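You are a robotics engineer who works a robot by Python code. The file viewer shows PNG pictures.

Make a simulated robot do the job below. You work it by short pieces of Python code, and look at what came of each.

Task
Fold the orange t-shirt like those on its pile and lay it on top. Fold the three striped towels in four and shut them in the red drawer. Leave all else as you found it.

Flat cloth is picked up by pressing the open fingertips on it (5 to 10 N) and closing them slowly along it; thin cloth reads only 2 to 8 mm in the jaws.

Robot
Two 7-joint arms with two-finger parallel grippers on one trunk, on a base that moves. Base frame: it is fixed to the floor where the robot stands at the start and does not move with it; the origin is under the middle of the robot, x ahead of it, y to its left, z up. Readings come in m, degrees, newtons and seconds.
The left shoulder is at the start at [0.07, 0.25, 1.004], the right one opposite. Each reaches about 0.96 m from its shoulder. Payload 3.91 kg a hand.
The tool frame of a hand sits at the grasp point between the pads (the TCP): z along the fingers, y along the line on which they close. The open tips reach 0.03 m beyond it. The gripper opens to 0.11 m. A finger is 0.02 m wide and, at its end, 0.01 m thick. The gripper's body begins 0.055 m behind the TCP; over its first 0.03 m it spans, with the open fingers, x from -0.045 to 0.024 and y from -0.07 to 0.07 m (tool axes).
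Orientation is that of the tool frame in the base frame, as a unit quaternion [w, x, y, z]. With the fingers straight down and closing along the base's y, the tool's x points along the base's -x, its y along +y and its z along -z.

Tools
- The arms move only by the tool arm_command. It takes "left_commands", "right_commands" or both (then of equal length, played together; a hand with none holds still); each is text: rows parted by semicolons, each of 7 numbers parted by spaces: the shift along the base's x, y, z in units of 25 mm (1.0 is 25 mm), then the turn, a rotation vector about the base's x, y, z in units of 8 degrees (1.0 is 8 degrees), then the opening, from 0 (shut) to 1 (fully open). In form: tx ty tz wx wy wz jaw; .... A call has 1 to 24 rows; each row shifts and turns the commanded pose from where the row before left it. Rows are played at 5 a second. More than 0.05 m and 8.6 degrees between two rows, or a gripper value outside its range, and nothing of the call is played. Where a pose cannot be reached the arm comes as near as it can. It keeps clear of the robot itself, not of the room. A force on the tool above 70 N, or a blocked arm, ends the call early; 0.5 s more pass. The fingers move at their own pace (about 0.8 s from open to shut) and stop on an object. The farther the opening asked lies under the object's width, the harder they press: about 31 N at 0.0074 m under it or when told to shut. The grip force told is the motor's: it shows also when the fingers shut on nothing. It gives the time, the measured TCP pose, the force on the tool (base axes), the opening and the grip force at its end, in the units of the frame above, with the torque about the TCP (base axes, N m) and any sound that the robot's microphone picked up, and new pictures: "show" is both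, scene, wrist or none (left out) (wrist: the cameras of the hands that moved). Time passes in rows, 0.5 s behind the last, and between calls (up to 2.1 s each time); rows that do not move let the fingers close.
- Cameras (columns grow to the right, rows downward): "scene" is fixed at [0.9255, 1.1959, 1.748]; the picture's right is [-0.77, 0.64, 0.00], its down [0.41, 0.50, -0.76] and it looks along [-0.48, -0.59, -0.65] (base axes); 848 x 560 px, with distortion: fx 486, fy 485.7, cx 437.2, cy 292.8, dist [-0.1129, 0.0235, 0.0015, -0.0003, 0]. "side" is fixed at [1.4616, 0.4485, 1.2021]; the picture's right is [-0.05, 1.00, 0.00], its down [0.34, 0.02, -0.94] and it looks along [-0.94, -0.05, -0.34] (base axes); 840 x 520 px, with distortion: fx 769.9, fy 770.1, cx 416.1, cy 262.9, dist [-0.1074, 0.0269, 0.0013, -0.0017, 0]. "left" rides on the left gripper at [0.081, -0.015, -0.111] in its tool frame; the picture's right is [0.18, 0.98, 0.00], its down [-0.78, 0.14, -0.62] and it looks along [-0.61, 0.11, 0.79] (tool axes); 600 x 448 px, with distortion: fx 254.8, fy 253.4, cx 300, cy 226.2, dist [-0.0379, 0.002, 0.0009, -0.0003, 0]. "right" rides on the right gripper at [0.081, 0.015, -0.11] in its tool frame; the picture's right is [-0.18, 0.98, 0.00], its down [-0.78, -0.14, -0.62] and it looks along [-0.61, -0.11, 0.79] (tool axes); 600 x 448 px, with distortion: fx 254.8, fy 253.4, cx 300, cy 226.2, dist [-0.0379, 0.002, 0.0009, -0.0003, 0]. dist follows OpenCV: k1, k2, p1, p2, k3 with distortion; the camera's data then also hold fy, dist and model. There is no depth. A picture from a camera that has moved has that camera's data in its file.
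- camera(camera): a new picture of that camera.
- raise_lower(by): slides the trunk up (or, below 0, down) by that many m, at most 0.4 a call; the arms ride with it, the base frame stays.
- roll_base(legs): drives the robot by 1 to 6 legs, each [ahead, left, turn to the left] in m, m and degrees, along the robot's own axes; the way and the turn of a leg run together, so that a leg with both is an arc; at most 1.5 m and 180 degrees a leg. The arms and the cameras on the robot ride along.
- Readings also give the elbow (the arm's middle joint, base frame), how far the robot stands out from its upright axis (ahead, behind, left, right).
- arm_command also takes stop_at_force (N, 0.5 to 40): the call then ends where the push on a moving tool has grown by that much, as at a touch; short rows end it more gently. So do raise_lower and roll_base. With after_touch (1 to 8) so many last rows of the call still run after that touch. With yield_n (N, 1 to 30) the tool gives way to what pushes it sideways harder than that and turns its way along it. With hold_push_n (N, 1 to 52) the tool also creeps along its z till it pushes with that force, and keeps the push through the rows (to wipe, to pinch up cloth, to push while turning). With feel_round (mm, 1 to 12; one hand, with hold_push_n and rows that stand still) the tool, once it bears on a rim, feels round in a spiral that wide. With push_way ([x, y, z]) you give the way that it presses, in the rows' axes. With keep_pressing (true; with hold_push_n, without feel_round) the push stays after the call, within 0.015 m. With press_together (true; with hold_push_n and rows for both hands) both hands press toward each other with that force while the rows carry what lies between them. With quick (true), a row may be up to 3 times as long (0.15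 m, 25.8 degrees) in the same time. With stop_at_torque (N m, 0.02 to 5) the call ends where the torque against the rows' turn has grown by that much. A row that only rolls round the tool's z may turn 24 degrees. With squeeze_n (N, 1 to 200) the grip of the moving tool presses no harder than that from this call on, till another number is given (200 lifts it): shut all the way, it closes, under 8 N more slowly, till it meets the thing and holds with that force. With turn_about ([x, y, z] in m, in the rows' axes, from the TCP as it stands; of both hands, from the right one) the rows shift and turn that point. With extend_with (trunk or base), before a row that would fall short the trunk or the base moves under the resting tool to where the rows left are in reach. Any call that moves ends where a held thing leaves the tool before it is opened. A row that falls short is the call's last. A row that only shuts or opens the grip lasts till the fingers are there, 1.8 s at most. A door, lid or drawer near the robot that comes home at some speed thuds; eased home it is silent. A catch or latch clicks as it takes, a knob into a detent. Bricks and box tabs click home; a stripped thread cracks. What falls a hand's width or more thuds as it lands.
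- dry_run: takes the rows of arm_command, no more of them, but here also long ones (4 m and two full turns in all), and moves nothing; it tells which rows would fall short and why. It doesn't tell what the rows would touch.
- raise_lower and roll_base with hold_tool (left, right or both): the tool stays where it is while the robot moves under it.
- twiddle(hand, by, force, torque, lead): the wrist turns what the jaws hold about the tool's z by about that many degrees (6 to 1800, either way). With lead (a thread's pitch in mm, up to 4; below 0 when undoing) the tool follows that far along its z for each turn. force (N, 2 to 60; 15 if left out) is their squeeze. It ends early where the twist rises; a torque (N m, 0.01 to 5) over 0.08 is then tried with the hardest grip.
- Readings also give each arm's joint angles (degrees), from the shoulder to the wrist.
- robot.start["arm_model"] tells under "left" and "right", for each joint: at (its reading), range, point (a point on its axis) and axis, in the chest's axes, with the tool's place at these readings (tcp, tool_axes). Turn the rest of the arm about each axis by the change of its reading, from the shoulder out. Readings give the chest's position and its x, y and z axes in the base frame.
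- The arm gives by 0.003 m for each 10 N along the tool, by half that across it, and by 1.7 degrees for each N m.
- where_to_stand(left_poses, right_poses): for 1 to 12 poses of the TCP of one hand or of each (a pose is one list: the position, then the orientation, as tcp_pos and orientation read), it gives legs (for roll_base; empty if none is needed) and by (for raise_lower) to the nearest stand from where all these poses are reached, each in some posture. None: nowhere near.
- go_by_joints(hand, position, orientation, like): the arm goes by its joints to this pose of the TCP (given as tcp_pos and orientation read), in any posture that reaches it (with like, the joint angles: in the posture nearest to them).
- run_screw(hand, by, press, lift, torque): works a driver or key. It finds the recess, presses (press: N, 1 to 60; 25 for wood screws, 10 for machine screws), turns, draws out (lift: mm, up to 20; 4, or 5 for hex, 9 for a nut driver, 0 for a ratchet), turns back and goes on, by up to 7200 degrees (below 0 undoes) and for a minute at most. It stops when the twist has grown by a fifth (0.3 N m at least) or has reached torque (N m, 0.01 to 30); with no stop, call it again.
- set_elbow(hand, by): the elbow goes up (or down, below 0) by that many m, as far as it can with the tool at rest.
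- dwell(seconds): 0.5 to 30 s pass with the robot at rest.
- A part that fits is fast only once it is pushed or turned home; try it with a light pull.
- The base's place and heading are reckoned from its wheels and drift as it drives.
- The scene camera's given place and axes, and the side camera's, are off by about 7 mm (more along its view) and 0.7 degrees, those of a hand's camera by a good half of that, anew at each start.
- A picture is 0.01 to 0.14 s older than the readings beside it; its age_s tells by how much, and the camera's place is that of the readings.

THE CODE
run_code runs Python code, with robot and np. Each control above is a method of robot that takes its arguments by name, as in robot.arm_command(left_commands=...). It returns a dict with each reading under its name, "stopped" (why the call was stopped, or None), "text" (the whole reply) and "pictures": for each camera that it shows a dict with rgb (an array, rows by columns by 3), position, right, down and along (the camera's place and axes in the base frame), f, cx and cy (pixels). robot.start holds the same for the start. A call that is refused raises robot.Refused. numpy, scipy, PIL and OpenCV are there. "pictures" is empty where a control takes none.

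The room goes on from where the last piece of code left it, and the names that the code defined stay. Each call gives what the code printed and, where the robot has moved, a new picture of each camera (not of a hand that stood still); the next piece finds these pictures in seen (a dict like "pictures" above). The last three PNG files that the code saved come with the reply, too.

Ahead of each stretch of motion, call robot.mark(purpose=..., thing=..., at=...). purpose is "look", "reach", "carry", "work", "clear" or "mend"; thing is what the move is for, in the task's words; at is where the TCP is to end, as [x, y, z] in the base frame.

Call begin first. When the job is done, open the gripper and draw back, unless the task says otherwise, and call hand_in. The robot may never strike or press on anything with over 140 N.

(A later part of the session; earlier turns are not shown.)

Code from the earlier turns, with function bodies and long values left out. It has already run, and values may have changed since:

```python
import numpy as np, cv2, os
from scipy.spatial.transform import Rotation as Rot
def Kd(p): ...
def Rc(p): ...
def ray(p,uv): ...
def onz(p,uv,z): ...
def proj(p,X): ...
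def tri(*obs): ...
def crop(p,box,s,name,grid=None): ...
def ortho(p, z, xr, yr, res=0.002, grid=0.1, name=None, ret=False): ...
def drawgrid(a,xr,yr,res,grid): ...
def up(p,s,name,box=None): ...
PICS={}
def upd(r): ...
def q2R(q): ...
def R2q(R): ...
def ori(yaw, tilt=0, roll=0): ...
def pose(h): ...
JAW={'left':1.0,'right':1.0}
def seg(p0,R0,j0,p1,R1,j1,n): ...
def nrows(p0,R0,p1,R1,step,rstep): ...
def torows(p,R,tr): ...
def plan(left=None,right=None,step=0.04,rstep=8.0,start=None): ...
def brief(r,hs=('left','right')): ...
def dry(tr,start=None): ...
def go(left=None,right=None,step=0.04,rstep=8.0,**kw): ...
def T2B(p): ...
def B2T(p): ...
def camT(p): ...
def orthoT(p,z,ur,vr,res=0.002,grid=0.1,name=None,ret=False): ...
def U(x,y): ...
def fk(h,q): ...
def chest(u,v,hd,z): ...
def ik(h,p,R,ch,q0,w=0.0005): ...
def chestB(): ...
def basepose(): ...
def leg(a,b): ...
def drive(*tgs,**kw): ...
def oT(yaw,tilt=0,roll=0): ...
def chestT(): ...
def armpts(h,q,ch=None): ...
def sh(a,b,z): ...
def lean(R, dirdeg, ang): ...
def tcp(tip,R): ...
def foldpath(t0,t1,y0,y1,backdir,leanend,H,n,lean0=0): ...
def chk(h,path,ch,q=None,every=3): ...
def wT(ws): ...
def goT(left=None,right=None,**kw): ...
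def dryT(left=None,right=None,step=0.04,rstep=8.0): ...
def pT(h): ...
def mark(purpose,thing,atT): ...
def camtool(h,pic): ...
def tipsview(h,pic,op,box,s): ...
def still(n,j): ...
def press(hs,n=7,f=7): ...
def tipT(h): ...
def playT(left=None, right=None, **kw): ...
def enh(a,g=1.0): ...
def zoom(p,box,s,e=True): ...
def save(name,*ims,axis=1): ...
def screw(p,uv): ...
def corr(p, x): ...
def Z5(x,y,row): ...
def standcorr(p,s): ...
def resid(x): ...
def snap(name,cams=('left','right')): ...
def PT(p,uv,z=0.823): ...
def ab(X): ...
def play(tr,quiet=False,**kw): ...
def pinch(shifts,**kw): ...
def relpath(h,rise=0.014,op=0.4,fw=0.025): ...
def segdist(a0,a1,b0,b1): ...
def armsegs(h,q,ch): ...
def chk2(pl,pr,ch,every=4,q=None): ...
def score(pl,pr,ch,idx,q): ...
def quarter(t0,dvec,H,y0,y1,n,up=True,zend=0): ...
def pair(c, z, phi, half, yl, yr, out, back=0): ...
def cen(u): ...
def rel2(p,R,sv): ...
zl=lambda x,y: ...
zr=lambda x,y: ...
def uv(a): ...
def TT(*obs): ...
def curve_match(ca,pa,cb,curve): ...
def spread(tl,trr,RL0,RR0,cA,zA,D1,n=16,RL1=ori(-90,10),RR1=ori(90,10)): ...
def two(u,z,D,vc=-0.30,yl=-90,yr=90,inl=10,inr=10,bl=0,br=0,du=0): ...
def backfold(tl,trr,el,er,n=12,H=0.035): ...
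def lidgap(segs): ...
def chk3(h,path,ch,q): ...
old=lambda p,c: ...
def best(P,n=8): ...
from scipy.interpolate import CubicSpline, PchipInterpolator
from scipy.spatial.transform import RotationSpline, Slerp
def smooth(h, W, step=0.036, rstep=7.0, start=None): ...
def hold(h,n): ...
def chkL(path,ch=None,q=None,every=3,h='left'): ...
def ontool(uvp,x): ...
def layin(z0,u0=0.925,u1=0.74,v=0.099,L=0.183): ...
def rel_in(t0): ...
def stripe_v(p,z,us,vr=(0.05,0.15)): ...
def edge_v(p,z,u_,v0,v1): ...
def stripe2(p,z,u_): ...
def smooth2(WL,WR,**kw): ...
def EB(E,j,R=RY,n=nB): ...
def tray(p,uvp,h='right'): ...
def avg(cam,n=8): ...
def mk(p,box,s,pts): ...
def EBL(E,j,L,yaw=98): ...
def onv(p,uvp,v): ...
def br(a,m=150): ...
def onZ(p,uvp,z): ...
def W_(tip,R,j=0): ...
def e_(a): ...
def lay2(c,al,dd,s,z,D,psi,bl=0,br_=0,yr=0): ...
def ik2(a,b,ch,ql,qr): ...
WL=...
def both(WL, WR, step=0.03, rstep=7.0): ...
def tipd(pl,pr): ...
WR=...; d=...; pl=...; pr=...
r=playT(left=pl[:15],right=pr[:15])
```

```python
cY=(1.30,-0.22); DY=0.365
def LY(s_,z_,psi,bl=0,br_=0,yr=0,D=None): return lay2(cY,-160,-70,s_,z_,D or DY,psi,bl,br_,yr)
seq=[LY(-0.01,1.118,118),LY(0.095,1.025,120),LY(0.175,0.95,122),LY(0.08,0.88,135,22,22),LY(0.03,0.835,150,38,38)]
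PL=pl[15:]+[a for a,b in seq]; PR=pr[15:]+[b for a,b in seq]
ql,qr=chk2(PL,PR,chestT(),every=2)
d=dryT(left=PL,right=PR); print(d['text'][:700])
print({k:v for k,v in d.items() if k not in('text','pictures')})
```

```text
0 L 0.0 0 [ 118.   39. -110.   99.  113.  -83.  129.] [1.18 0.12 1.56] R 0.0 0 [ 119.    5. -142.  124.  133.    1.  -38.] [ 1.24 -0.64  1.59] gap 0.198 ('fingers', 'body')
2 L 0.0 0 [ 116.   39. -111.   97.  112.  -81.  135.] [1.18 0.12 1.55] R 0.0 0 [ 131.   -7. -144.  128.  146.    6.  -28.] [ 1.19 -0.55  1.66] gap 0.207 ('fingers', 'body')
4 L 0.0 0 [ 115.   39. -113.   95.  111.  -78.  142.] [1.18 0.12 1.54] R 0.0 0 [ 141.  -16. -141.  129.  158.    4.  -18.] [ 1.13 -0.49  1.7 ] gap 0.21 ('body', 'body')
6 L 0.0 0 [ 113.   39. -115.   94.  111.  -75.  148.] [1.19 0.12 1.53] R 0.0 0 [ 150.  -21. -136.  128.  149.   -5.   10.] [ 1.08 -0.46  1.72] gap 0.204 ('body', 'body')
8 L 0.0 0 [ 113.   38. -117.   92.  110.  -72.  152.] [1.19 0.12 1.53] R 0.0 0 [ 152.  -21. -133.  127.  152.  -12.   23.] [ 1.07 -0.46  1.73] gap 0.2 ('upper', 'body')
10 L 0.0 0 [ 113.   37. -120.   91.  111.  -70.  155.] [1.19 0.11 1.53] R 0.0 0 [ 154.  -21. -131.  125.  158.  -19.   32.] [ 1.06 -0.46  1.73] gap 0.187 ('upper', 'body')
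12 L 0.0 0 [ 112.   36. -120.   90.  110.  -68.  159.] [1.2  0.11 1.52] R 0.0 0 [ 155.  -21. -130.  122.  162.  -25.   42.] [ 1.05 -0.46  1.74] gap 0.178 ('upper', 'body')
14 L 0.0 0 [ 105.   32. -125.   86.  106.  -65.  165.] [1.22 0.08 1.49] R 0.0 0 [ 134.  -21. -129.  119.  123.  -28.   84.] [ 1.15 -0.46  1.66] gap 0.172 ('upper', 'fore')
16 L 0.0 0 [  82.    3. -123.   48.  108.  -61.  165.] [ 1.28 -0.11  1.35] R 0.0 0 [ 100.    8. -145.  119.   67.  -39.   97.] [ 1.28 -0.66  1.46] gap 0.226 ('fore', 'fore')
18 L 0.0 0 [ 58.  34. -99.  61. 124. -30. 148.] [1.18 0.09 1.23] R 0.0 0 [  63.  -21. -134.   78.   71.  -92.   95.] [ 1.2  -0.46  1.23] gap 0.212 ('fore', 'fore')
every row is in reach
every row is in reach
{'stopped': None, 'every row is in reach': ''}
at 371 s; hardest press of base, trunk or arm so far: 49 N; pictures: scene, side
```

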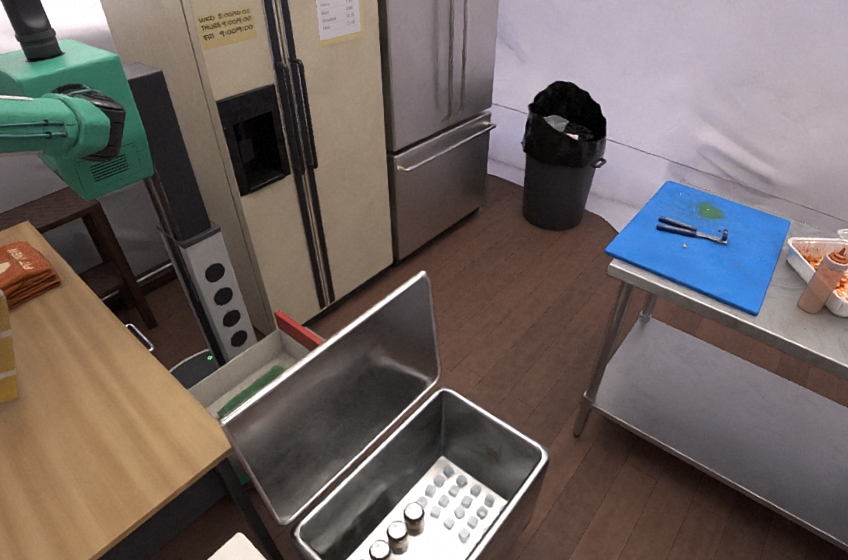

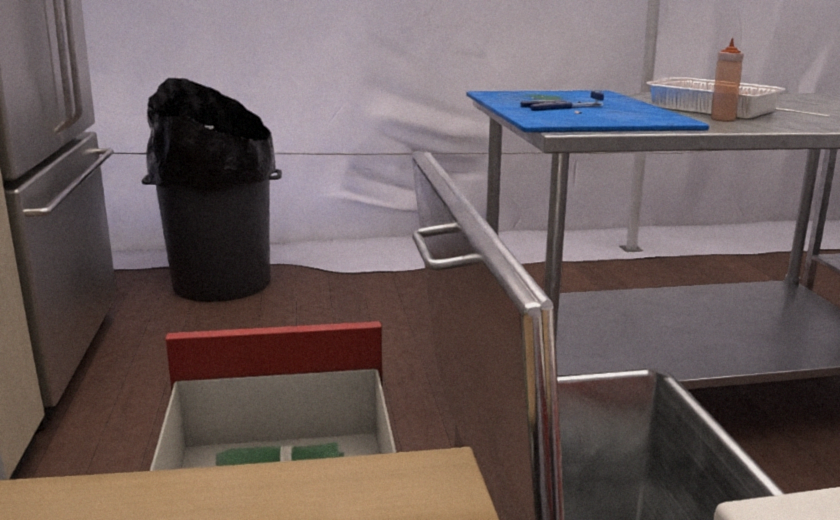

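```python
cY=(1.30,-0.275); DY=0.362
a,b=LY(-0.012,1.165,117)
WL=[W_((1.425,-0.19,1.275),ori(92,-4)),W_((1.455,-0.20,1.205),ori(110,-6)),(a[0],a[1],0)]
WR=[W_((1.16,-0.315,1.13),ori(88,12)),W_((1.135,-0.325,1.155),ori(52,2)),b]
pl,pr=both(WL,WR); print(len(pl),tipd(pl,pr))
ql,qr=chk2(pl,pr,chestT(),every=3)
d=dryT(left=pl,right=pr); print(d['text'][:300])
if 'short' not in d['text']:
    r=playT(left=pl,right=pr)
    print(r['left_opening'],r['right_opening'],r['left_gripper_force'],r['right_gripper_force'])
    PICS['y19_left']=avg('left',1); PICS['y19_right']=avg('right',1)
```

```text
15 [0.32, 0.321, 0.322, 0.325, 0.328, 0.33, 0.334, 0.337, 0.342, 0.346, 0.35, 0.353, 0.357, 0.36, 0.362]
0 L 0.0 0 [ 118.   38. -110.   98.  113.  -84.  129.] [1.18 0.12 1.56] R 0.0 0 [ 120.    3. -142.  124.  133.    0.  -37.] [ 1.24 -0.63  1.6 ] gap 0.196 ('fingers', 'body')
3 L 0.0 0 [ 116.   37. -112.   96.  112.  -79.  142.] [1.19 0.11 1.55] R 0.0 0 [ 138.  -15. -143.  127.  147.   -2.  -22.] [ 1.15 -0.5   1.68] gap 0.204 ('body', 'body')
6 L 0.0 0 [ 113.   36. -114.   93.  110.  -74.  151.] [1.2  0.1  1.53] R 0.0 0 [ 147.  -21. -139.  128.  159.   -8.   -9.] [ 1.1  -0.46  1.71] gap 0.195 ('body', 'body')
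9 L 0.0 0 [ 110.   34. -116.   92.  108.  -70.  161.] [1.21 0.09 1.52] R 0.0 0 [ 149.  -21. -135.  128.  151.  -16.   21.] [ 1.08 -0.46  1.72] gap 0.202 ('body', 'body')
12 L 0.0 0 [ 108.   31. -118.   88.  107.  -70.  165.] [1.22 0.07 1.51] R 0.0 0 [ 151.  -21. -134.  128.  155.  -19.   39.] [ 1.07 -0.46  1.72] gap 0.204 ('upper', 'fore')
14 L 0.0 0 [ 107.   28. -120.   86.  107.  -70.  168.] [1.23 0.06 1.5 ] R 0.0 0 [ 152.  -21. -134.  127.  158.  -20.   50.] [ 1.07 -0.46  1.73] gap 0.197 ('upper', 'fore')
every row is in reach
every row is in reach
t 378.0 chest z 1.409 []
  left T=[ 1.4653 -0.2023  1.1961] err=[-0.0006 -0.0006  0.0011] 0.6deg F=[0.2, -0.3, -0.5] open=0.0034 elbowT=[1.23 0.06 1.51] q=[ 107.   29. -119.   88.  106.  -70.  170.]
  right T=[ 1.1253 -0.3255  1.195 ] err=[-0.0005 -0.      0.    ] 0.6deg F=[0.0, 0.1, -0.6] open=0.0037 elbowT=[ 1.27 -0.65  1.47] q=[ 100.    8. -101.  128.   92.  -77.   98.]
0.0034 0.0037 8.3 4.7
at 379 s; hardest press of base, trunk or arm so far: 49 N; pictures: scene, right, left, side
```

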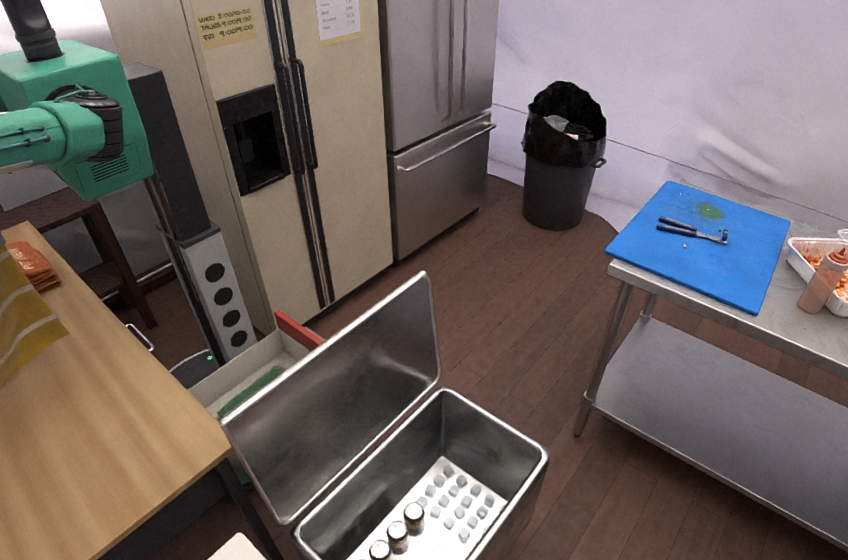

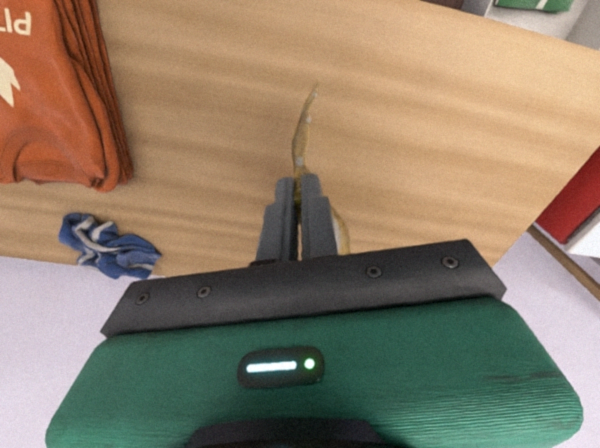

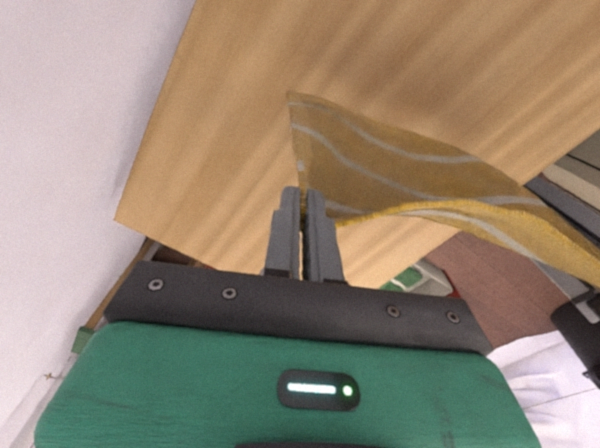

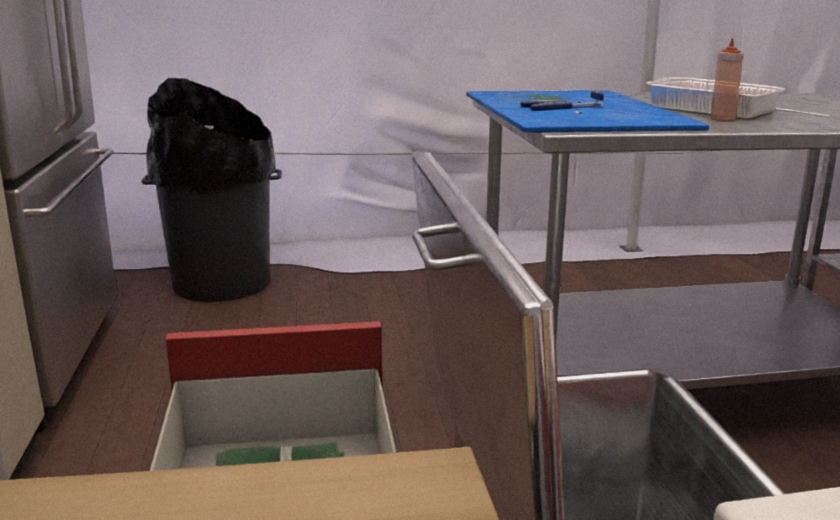

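```python
snap('y20',('left','right','scene'))
A,B,S=PICS['y20_left'],PICS['y20_right'],PICS['y20_scene']
crop(A,(260,70,600,300),3.5,'a.png',grid=20); crop(B,(260,60,380,270),5,'b.png',grid=20); crop(S,(0,220,120,400),5,'c.png',grid=20)
print(tipT('left'),tipT('right'))
```

```text
[ 1.4655 -0.2025  1.1661] [ 1.1254 -0.3257  1.165 ]
at 380 s; hardest press of base, trunk or arm so far: 49 N; pictures: a.png, b.png, c.png
```

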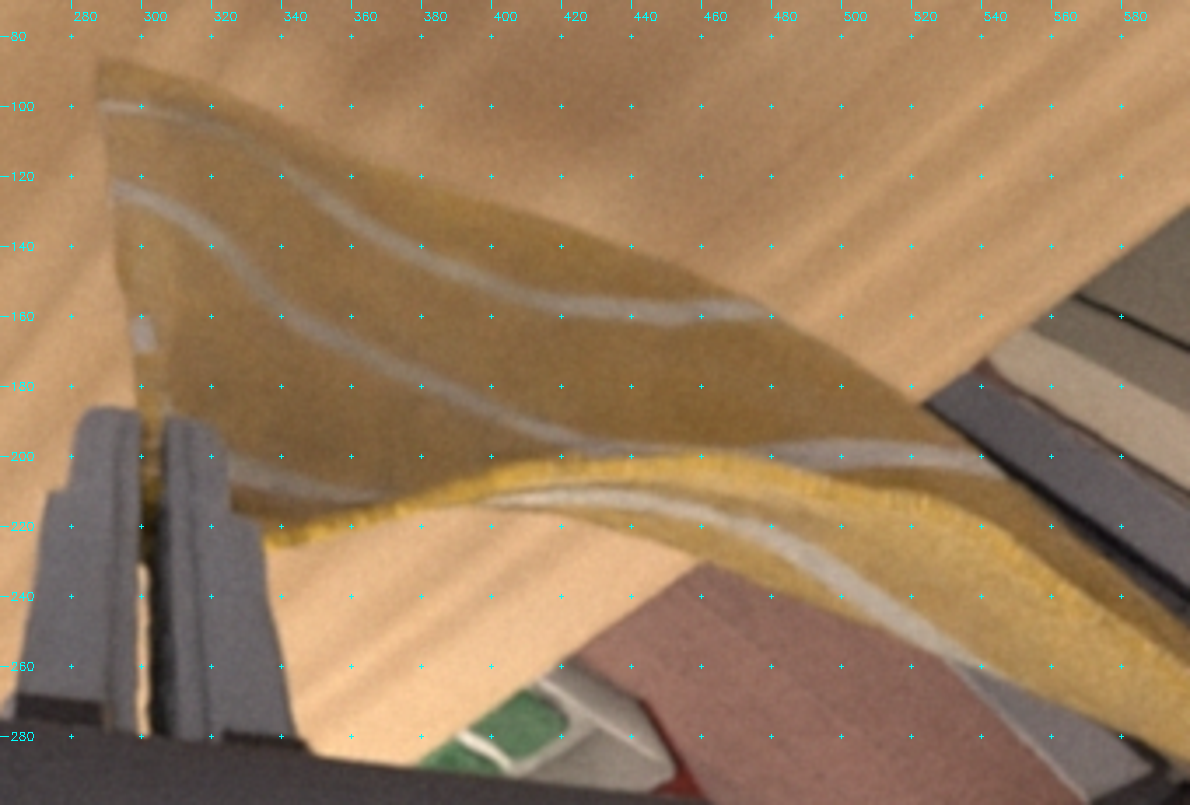

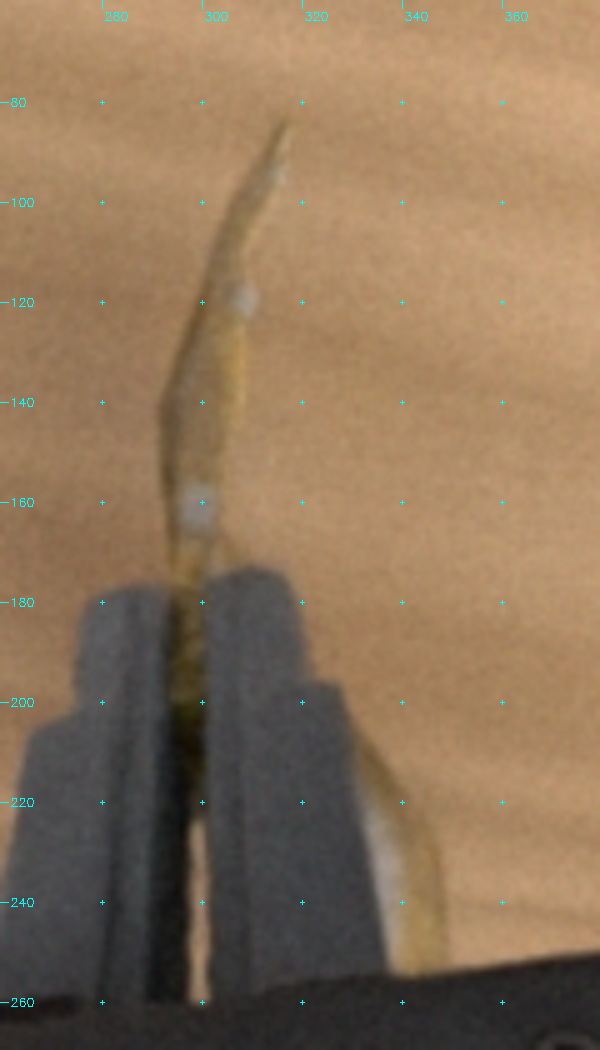

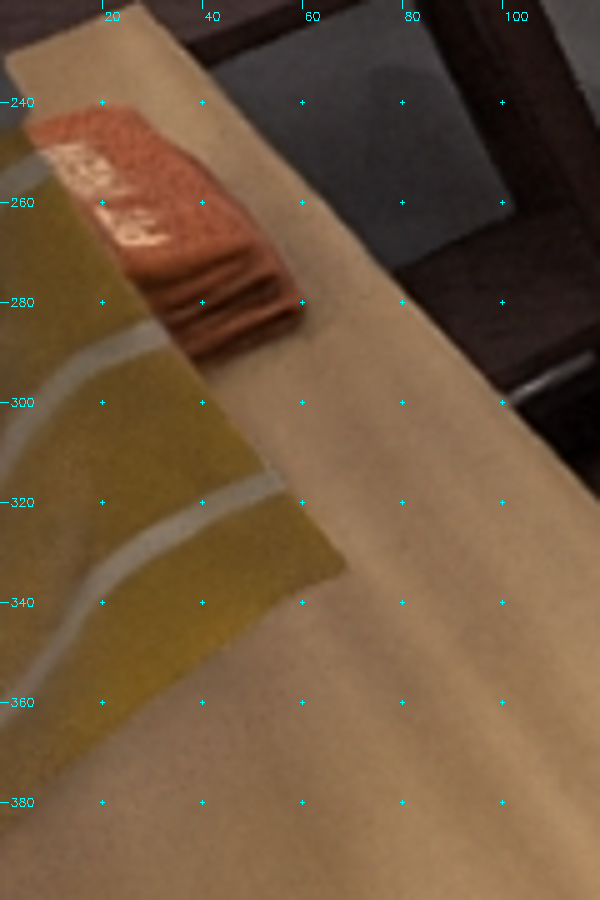

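```python
print('near hem',TT((B,(317,83.5)),(S,(68.5,333))))
print('far hem',onZ(A,(288,86),0.895))
DY=0.372
seq=[LY(-0.01,1.112,116),LY(0.025,1.085,116),LY(0.095,1.022,116),LY(0.172,0.948,117)]
pl,pr=both([a for a,b in seq],[b for a,b in seq],step=0.022); print(len(pl),tipd(pl,pr))
ql,qr=chk2(pl,pr,chestT(),every=4)
d=dryT(left=pl,right=pr); print(d['text'][:300])
if 'short' not in d['text']:
    mark('work','yellow striped towel',pr[-1][0])
    r=playT(left=pl,right=pr)
    print(r['left_opening'],r['right_opening'])
    snap('y21',('left','right','scene'))
    ims=[orthoT(PICS['y21_'+c],0.823,(1.02,1.62),(-0.56,-0.08),0.001,0.05) for c in('left','right','scene')]
    save('a.png',*ims)
```

```text
near hem (array([ 1.0987, -0.305 ,  0.877 ]), [0.005, 0.005])
far hem [ 1.498  -0.2148  0.895 ]
14 [0.366, 0.37, 0.373, 0.373, 0.372, 0.372, 0.372, 0.372, 0.372, 0.372, 0.372, 0.372, 0.372, 0.372]
0 L 0.0 0 [ 105.   28. -120.   86.  105.  -68.  169.] [1.24 0.06 1.49] R 0.0 0 [  96.    8. -103.  127.   87.  -78.   99.] [ 1.28 -0.65  1.44] gap 0.199 ('upper', 'fore')
4 L 0.0 0 [  98.   21. -120.   78.  104.  -65.  168.] [1.26 0.01 1.45] R 0.0 0 [  91.   14. -111.  129.   77.  -74.   96.] [ 1.27 -0.69  1.41] gap 0.237 ('body', 'wrist')
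8 L 0.0 0 [  91.   11. -120.   65.  104.  -63.  167.] [ 1.28 -0.06  1.4 ] R 0.0 0 [  88.   23. -119.  128.   69.  -69.   90.] [ 1.25 -0.76  1.38] gap 0.237 ('body', 'wrist')
12 L 0.0 0 [  82.   -1. -119.   46.  105.  -64.  162.] [ 1.28 -0.14  1.34] R 0.0 0 [  84.   31. -126.  125.   62.  -62.   82.] [ 1.23 -0.81  1.36] gap 0.236 ('fore', 'fore')
13 L 0.0 0 [  79.   -4. -119.   39.  106.  -64.  159.] [ 1.27 -0.16  1.32] R 0.0 0 [  83.   33. -127.  123.   60.  -61.   80.] [ 1.22 -0.82  1.36] gap 0.229 ('fore', 'fore')
every row is in reach
every row is in reach
t 384.1 chest z 1.4088 []
  left T=[ 1.5342 -0.3731  0.978 ] err=[ 0.0006 -0.      0.    ] 0.1deg F=[0.2, -0.5, -0.5] open=0.0034 elbowT=[ 1.27 -0.16  1.33] q=[  80.   -4. -119.   40.  105.  -64.  160.]
  right T=[ 1.1837 -0.4997  0.9789] err=[-0.0004  0.0004  0.0009] 0.4deg F=[0.2, 0.4, 0.4] open=0.0037 elbowT=[ 1.22 -0.82  1.35] q=[  83.   33. -126.  124.   60.  -62.   80.]
0.0034 0.0037
at 385 s; hardest press of base, trunk or arm so far: 49 N; pictures: scene, right, left, side, a.png
```

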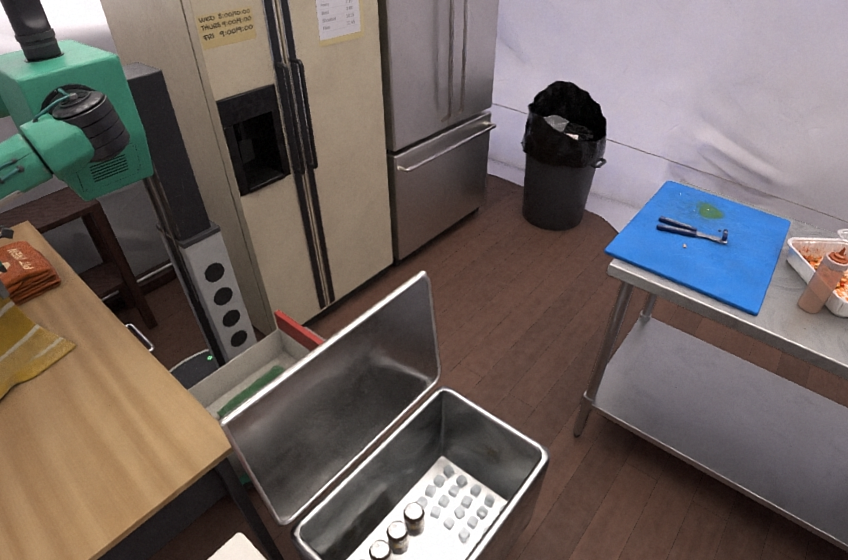

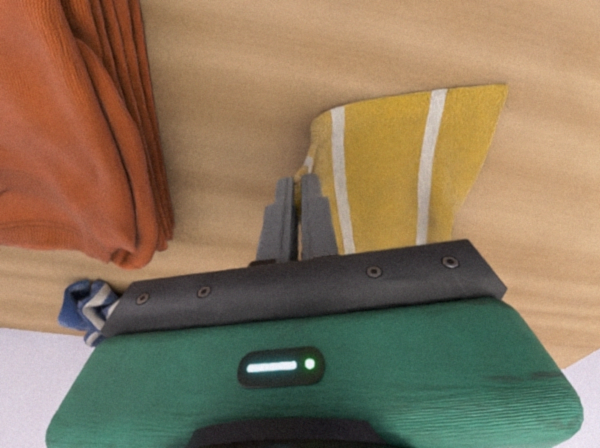

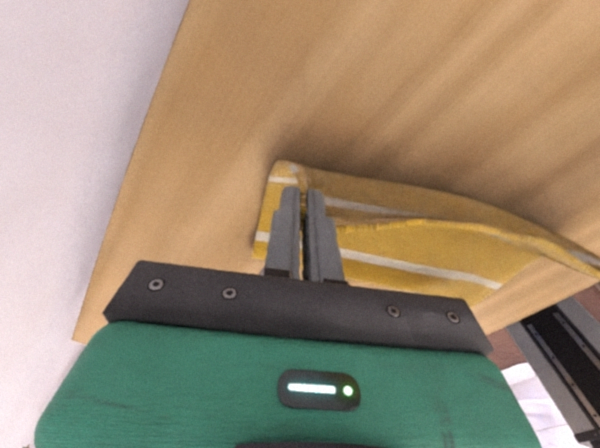

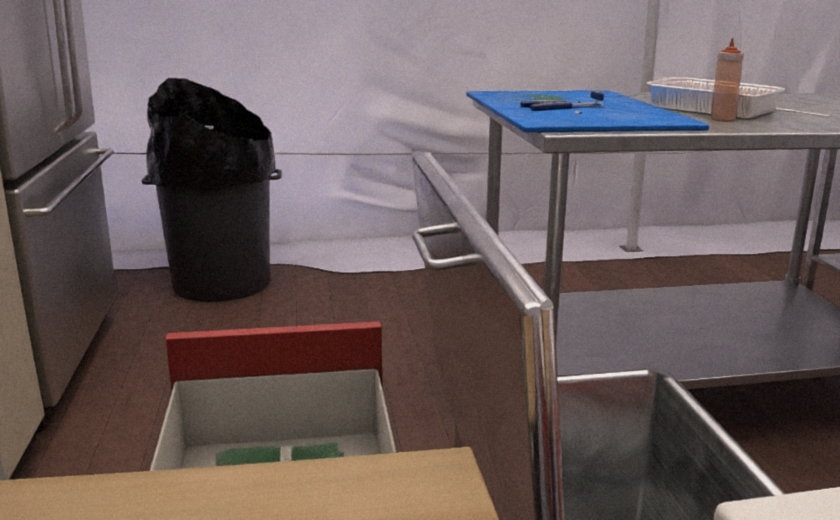

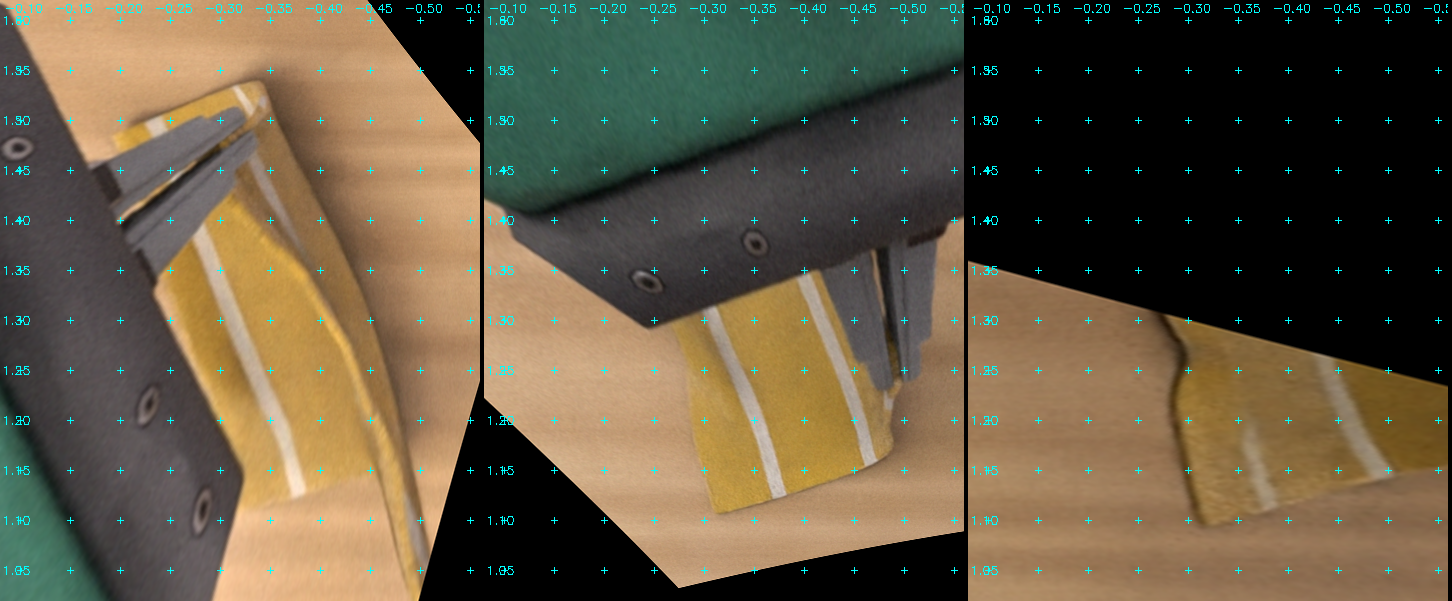

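```python
A=PICS['y21_left']; crop(A,(235,150,335,275),8,'a.png',grid=10)
orthoT(A,0.823,(1.42,1.58),(-0.38,-0.14),0.0003,0.02,'b.png')
P0=PICS['y20_left']
for q_ in[(288,86),(288.5,99.5),(291.5,122.5),(300,165)]:
    o=B2T(P0['position']); d=B2T(np.array(ray(P0,q_)).ravel()[:3]); n=np.r_[e_(-70),0]; t=((np.array([1.4655,-0.2025,0])-o)@n)/(d@n); print(q_,(o+t*d).round(3))
```

```text
(288, 86) [ 1.491 -0.193  0.743]
(288.5, 99.5) [ 1.485 -0.195  0.866]
(291.5, 122.5) [ 1.476 -0.199  0.99 ]
(300, 165) [ 1.465 -0.203  1.106]
at 385 s; hardest press of base, trunk or arm so far: 49 N; pictures: a.png, b.png
```

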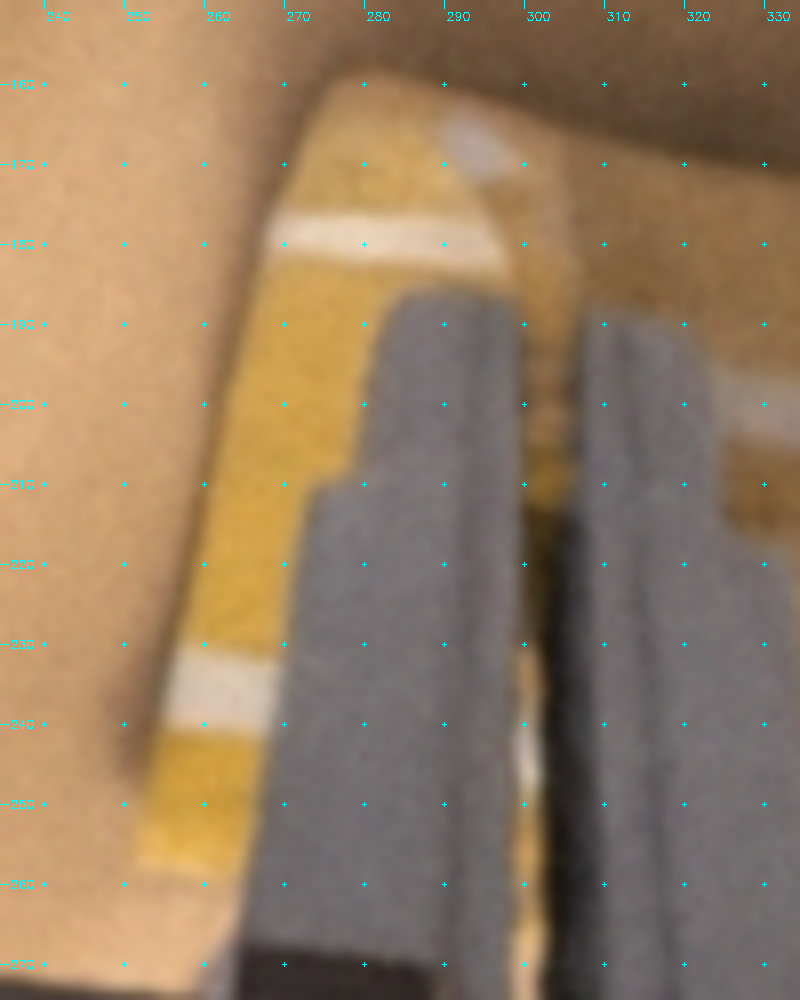

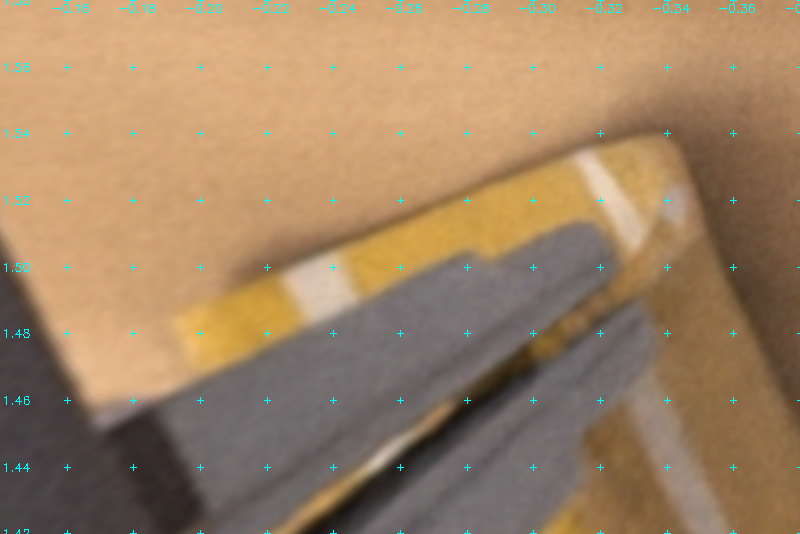

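```python
cn=np.array([1.106,-0.311]); cf=np.array([1.484,-0.191]); ei=(cf-cn)/np.linalg.norm(cf-cn); dd=np.array([ei[1],-ei[0]]); ddeg=np.degrees(np.arctan2(dd[1],dd[0]))
er=np.r_[cn+0.025*dd+0.006*ei,0.838]; el=np.r_[cf+0.029*dd-0.016*ei,0.838]; print(er,el,np.linalg.norm(er-el),ddeg)
tl,trr=tipT('left'),tipT('right'); pl=[];pr=[]; n=13
for k in range(1,n+1):
    s_=k/n; f=np.sin(np.pi/2*s_); g=0.45*s_+0.55*(1-np.cos(np.pi/2*s_))
    pl.append(W_(tl+(el-tl)*np.array([f,f,g]),lean(ori(117+38*s_),ddeg,40*s_))); pr.append(W_(trr+(er-trr)*np.array([f,f,g]),lean(ori(20-2*s_),ddeg,38*s_)))
ql,qr=chk2(pl,pr,chestT(),every=3)
d=dryT(left=pl,right=pr); print(d['text'][:400])
if 'short' not in d['text']:
    mark('work','yellow striped towel',pr[-1][0])
    r=playT(left=pl,right=pr)
    print(r['left_opening'],r['right_opening'])
    snap('y22',('left','right','scene'))
    ims=[orthoT(PICS['y22_'+c],0.826,(1.02,1.62),(-0.56,-0.08),0.001,0.05) for c in('left','right','scene')]
    save('a.png',*ims)
```

```text
[ 1.1193 -0.333   0.838 ] [ 1.4775 -0.2235  0.838 ] 0.37461182491966005 -72.38742215707617
0 L 0.0 0 [  80.    1. -119.   47.  105.  -60.  164.] [ 1.28 -0.12  1.33] R 0.0 0 [  81.   28. -125.  122.   59.  -66.   85.] [ 1.24 -0.79  1.34] gap 0.237 ('fore', 'fore')
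3 L 0.0 0 [  85.   11. -130.   62.  116.  -41.  170.] [ 1.28 -0.06  1.36] R 0.0 0 [  77.   13. -124.  117.   61.  -76.   95.] [ 1.26 -0.69  1.31] gap 0.239 ('body', 'wrist')
6 L 0.0 0 [  82.   20. -129.   68.  118.  -30.  170.] [1.26 0.01 1.35] R 0.0 0 [  72.   -0. -125.  107.   64.  -85.   99.] [ 1.26 -0.6   1.27] gap 0.242 ('body', 'wrist')
9 L 0.0 0 [  74.   28. -120.   68.  124.  -26.  163.] [1.23 0.06 1.3 ] R 0.0 0 [  67.  -10. -127.   95.   67.  -91.  100.] [ 1.24 -0.53  1.24] gap 0.241 ('fore', 'fore')
12 L 0.0 0 [  62.   31. -106.   61.  133.  -27.  150.] [1.19 0.07 1.24] R 0.0 0 [  61.  -17. -131.   83.   68.  -96.   98.] [ 1.21 -0.49  1.21] gap 0.226 ('fore', 'fore')
every row is in reach
every row is in reach
t 387.8 chest z 1.4088 []
  left T=[ 1.4701 -0.2039  0.8603] err=[-0.0017  0.0008 -0.0007] 0.4deg F=[-0.3, 0.3, 0.6] open=0.0034 elbowT=[1.19 0.08 1.23] q=[  61.   31. -104.   62.  129.  -28.  152.]
  right T=[ 1.1137 -0.3143  0.8617] err=[-0.0002  0.0011  0.0001] 0.1deg F=[-0.2, 0.1, -0.4] open=0.0037 elbowT=[ 1.2 -0.5  1.2] q=[  58.  -14. -128.   83.   64.  -99.   97.]
0.0034 0.0037
at 388 s; hardest press of base, trunk or arm so far: 49 N; pictures: scene, right, left, side, a.png
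```

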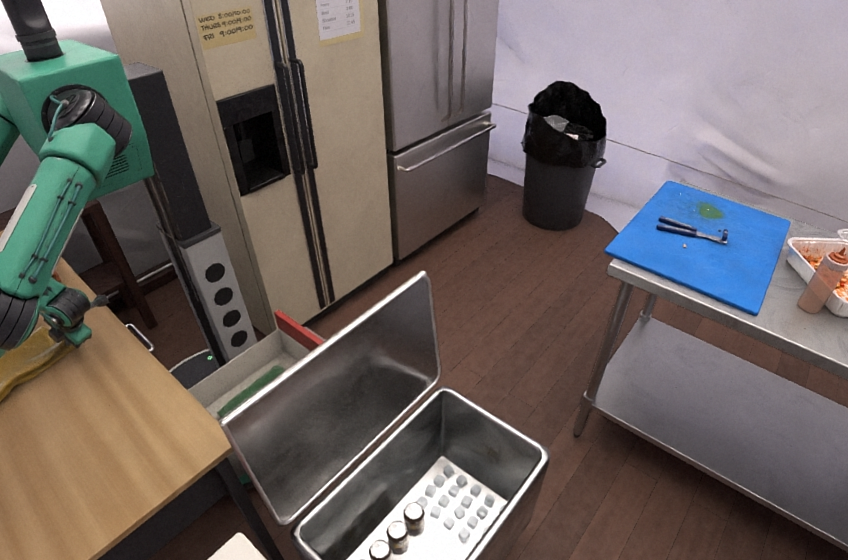

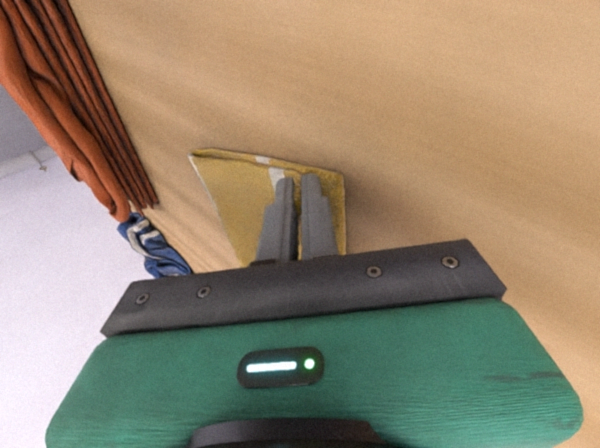

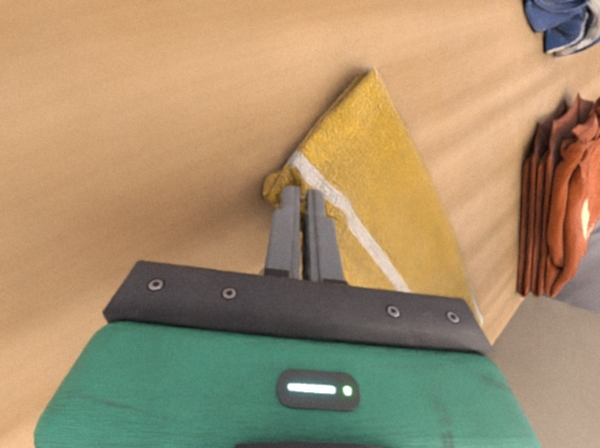

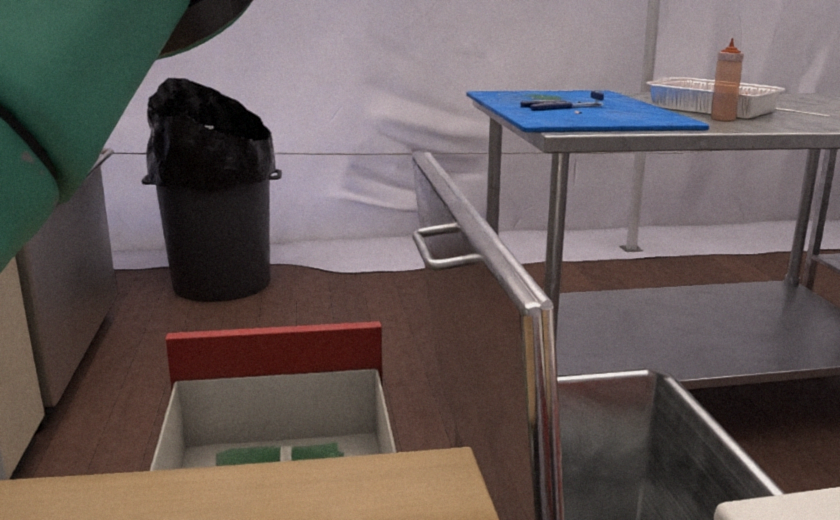

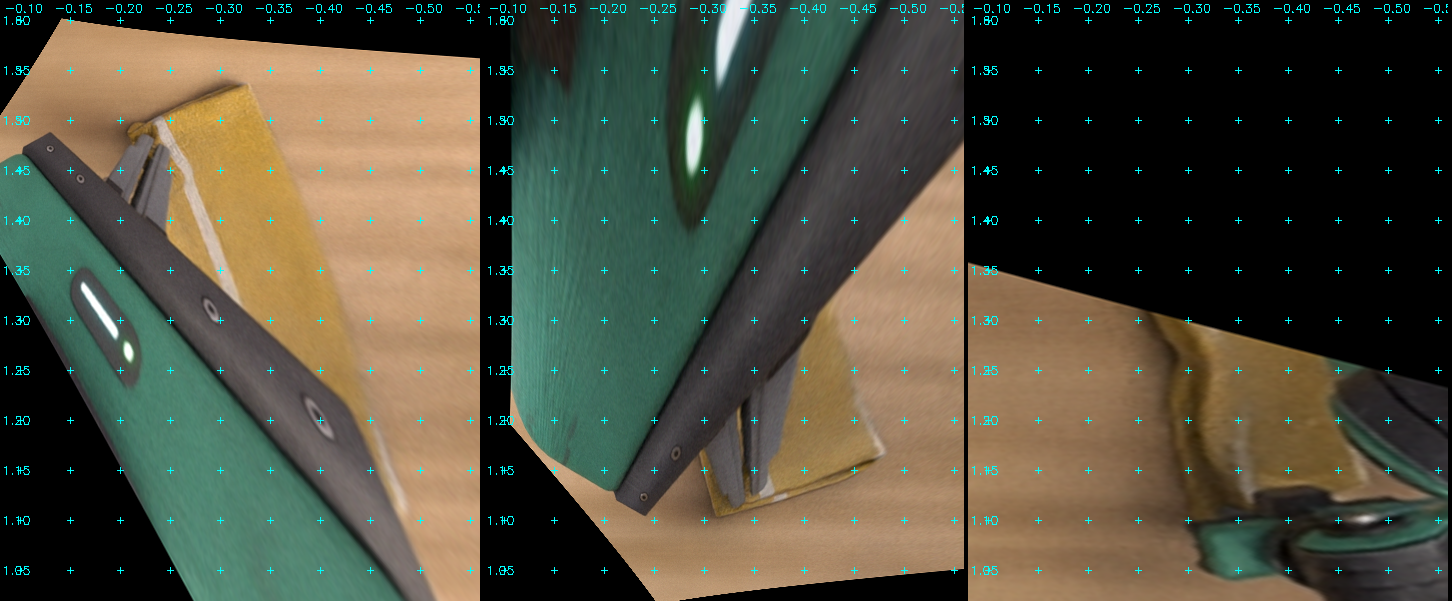

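```python
PICS['y22_left']=avg('left',4)
crop(PICS['y22_left'],(240,60,390,250),6,'a.png',grid=10)
crop(PICS['y22_right'],(180,135,360,260),6,'b.png',grid=10)
print(proj(PICS['y22_left'],T2B([1.484,-0.191,0.823])[None]))
```

```text
[[241.6965 211.4974]]
at 388 s; hardest press of base, trunk or arm so far: 49 N; pictures: a.png, b.png
```

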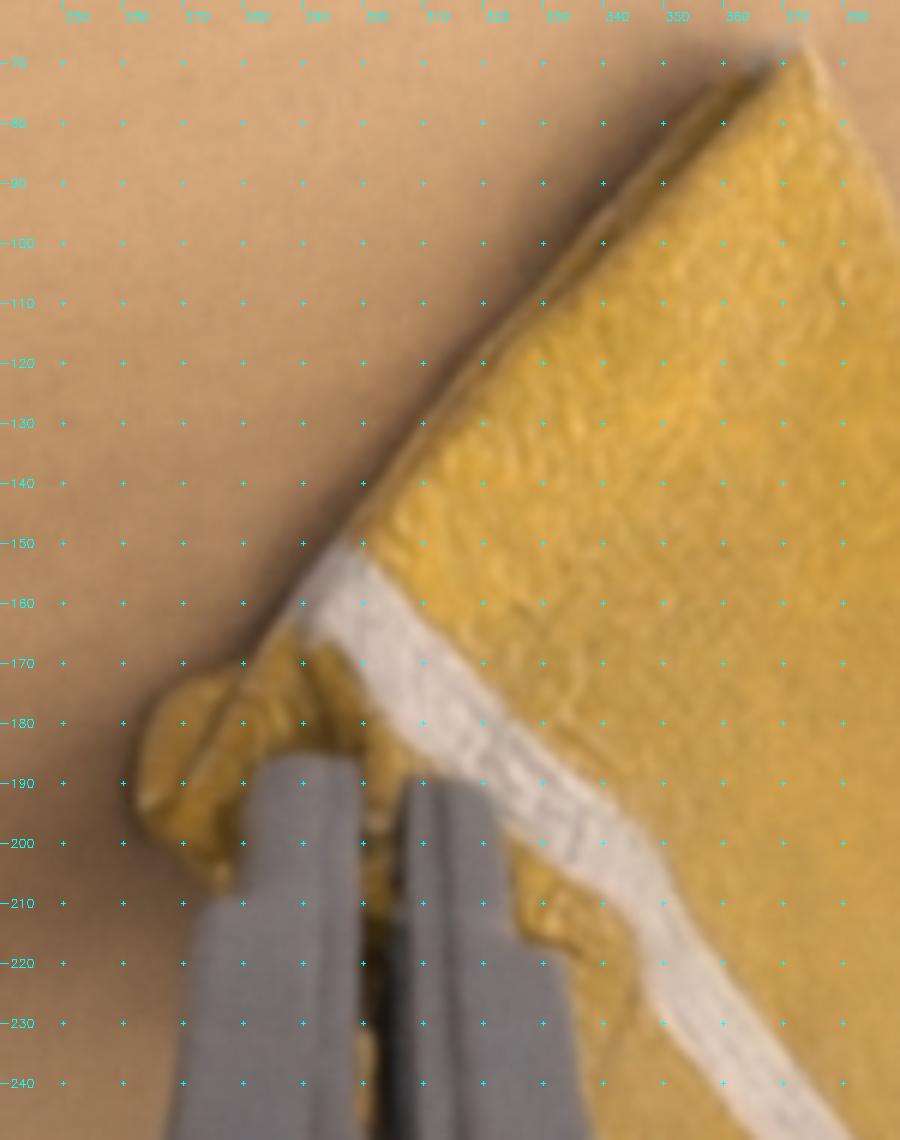

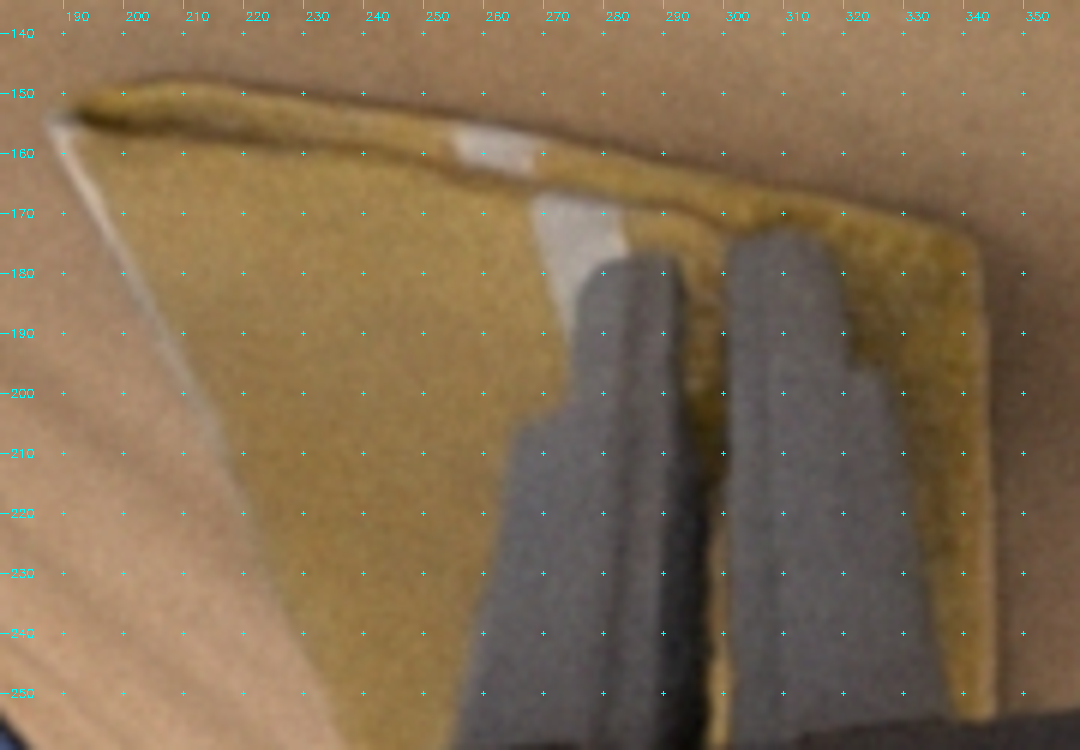

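```python
seq=[LY(0.02,0.90,140,25,25),LY(0.0,1.01,124,8,8),LY(-0.06,1.135,117)]
pl,pr=both([a for a,b in seq],[b for a,b in seq],step=0.025); print(len(pl),tipd(pl,pr))
ql,qr=chk2(pl,pr,chestT(),every=4)
d=dryT(left=pl,right=pr); print(d['text'][:300])
if 'short' not in d['text']:
    mark('mend','yellow striped towel',pr[-1][0])
    r=playT(left=pl,right=pr)
    print(r['left_opening'],r['right_opening'])
```

```text
14 [0.372, 0.372, 0.372, 0.372, 0.372, 0.372, 0.372, 0.372, 0.372, 0.372, 0.372, 0.372, 0.372, 0.372]
0 L 0.0 0 [  66.   30. -110.   65.  124.  -28.  158.] [1.21 0.07 1.26] R 0.0 0 [  62.  -10. -126.   90.   63.  -97.   97.] [ 1.22 -0.53  1.21] gap 0.235 ('fore', 'fore')
4 L 0.0 0 [  90.   24. -134.   76.  118.  -31.  170.] [1.26 0.03 1.39] R 0.0 0 [  70.    1. -117.  110.   63.  -92.   97.] [ 1.25 -0.61  1.26] gap 0.239 ('body', 'wrist')
8 L 0.0 0 [ 102.   22. -137.   82.  116.  -45.  168.] [1.26 0.02 1.48] R 0.0 0 [  75.    7. -106.  121.   69.  -90.   97.] [ 1.26 -0.64  1.3 ] gap 0.217 ('upper', 'fore')
12 L 0.0 0 [ 113.   26. -138.   88.  117.  -55.  164.] [1.23 0.05 1.54] R 0.0 0 [ 79.   4. -95. 123.  78. -92. 100.] [ 1.27 -0.62  1.33] gap 0.174 ('upper', 'fore')
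13 L 0.0 0 [ 114.   28. -137.   90.  116.  -58.  163.] [1.22 0.06 1.54] R 0.0 0 [ 80.   2. -93. 123.  80. -93. 101.] [ 1.28 -0.61  1.34] gap 0.163 ('upper', 'fore')
every row is in reach
every row is in reach
t 391.8 chest z 1.4096 []
  left T=[ 1.4551 -0.1554  1.1649] err=[ 0.0009 -0.0003 -0.0001] 0.5deg F=[0.3, -0.9, -0.8] open=0.0034 elbowT=[1.21 0.08 1.52] q=[ 111.   31. -130.   90.  110.  -62.  166.]
  right T=[ 1.104  -0.2831  1.1642] err=[-0.0005 -0.001  -0.0008] 0.5deg F=[0.4, 0.0, -0.2] open=0.0037 elbowT=[ 1.27 -0.61  1.35] q=[ 81.   2. -93. 124.  80. -92. 101.]
0.0034 0.0037
at 392 s; hardest press of base, trunk or arm so far: 49 N; pictures: scene, right, left, side
```

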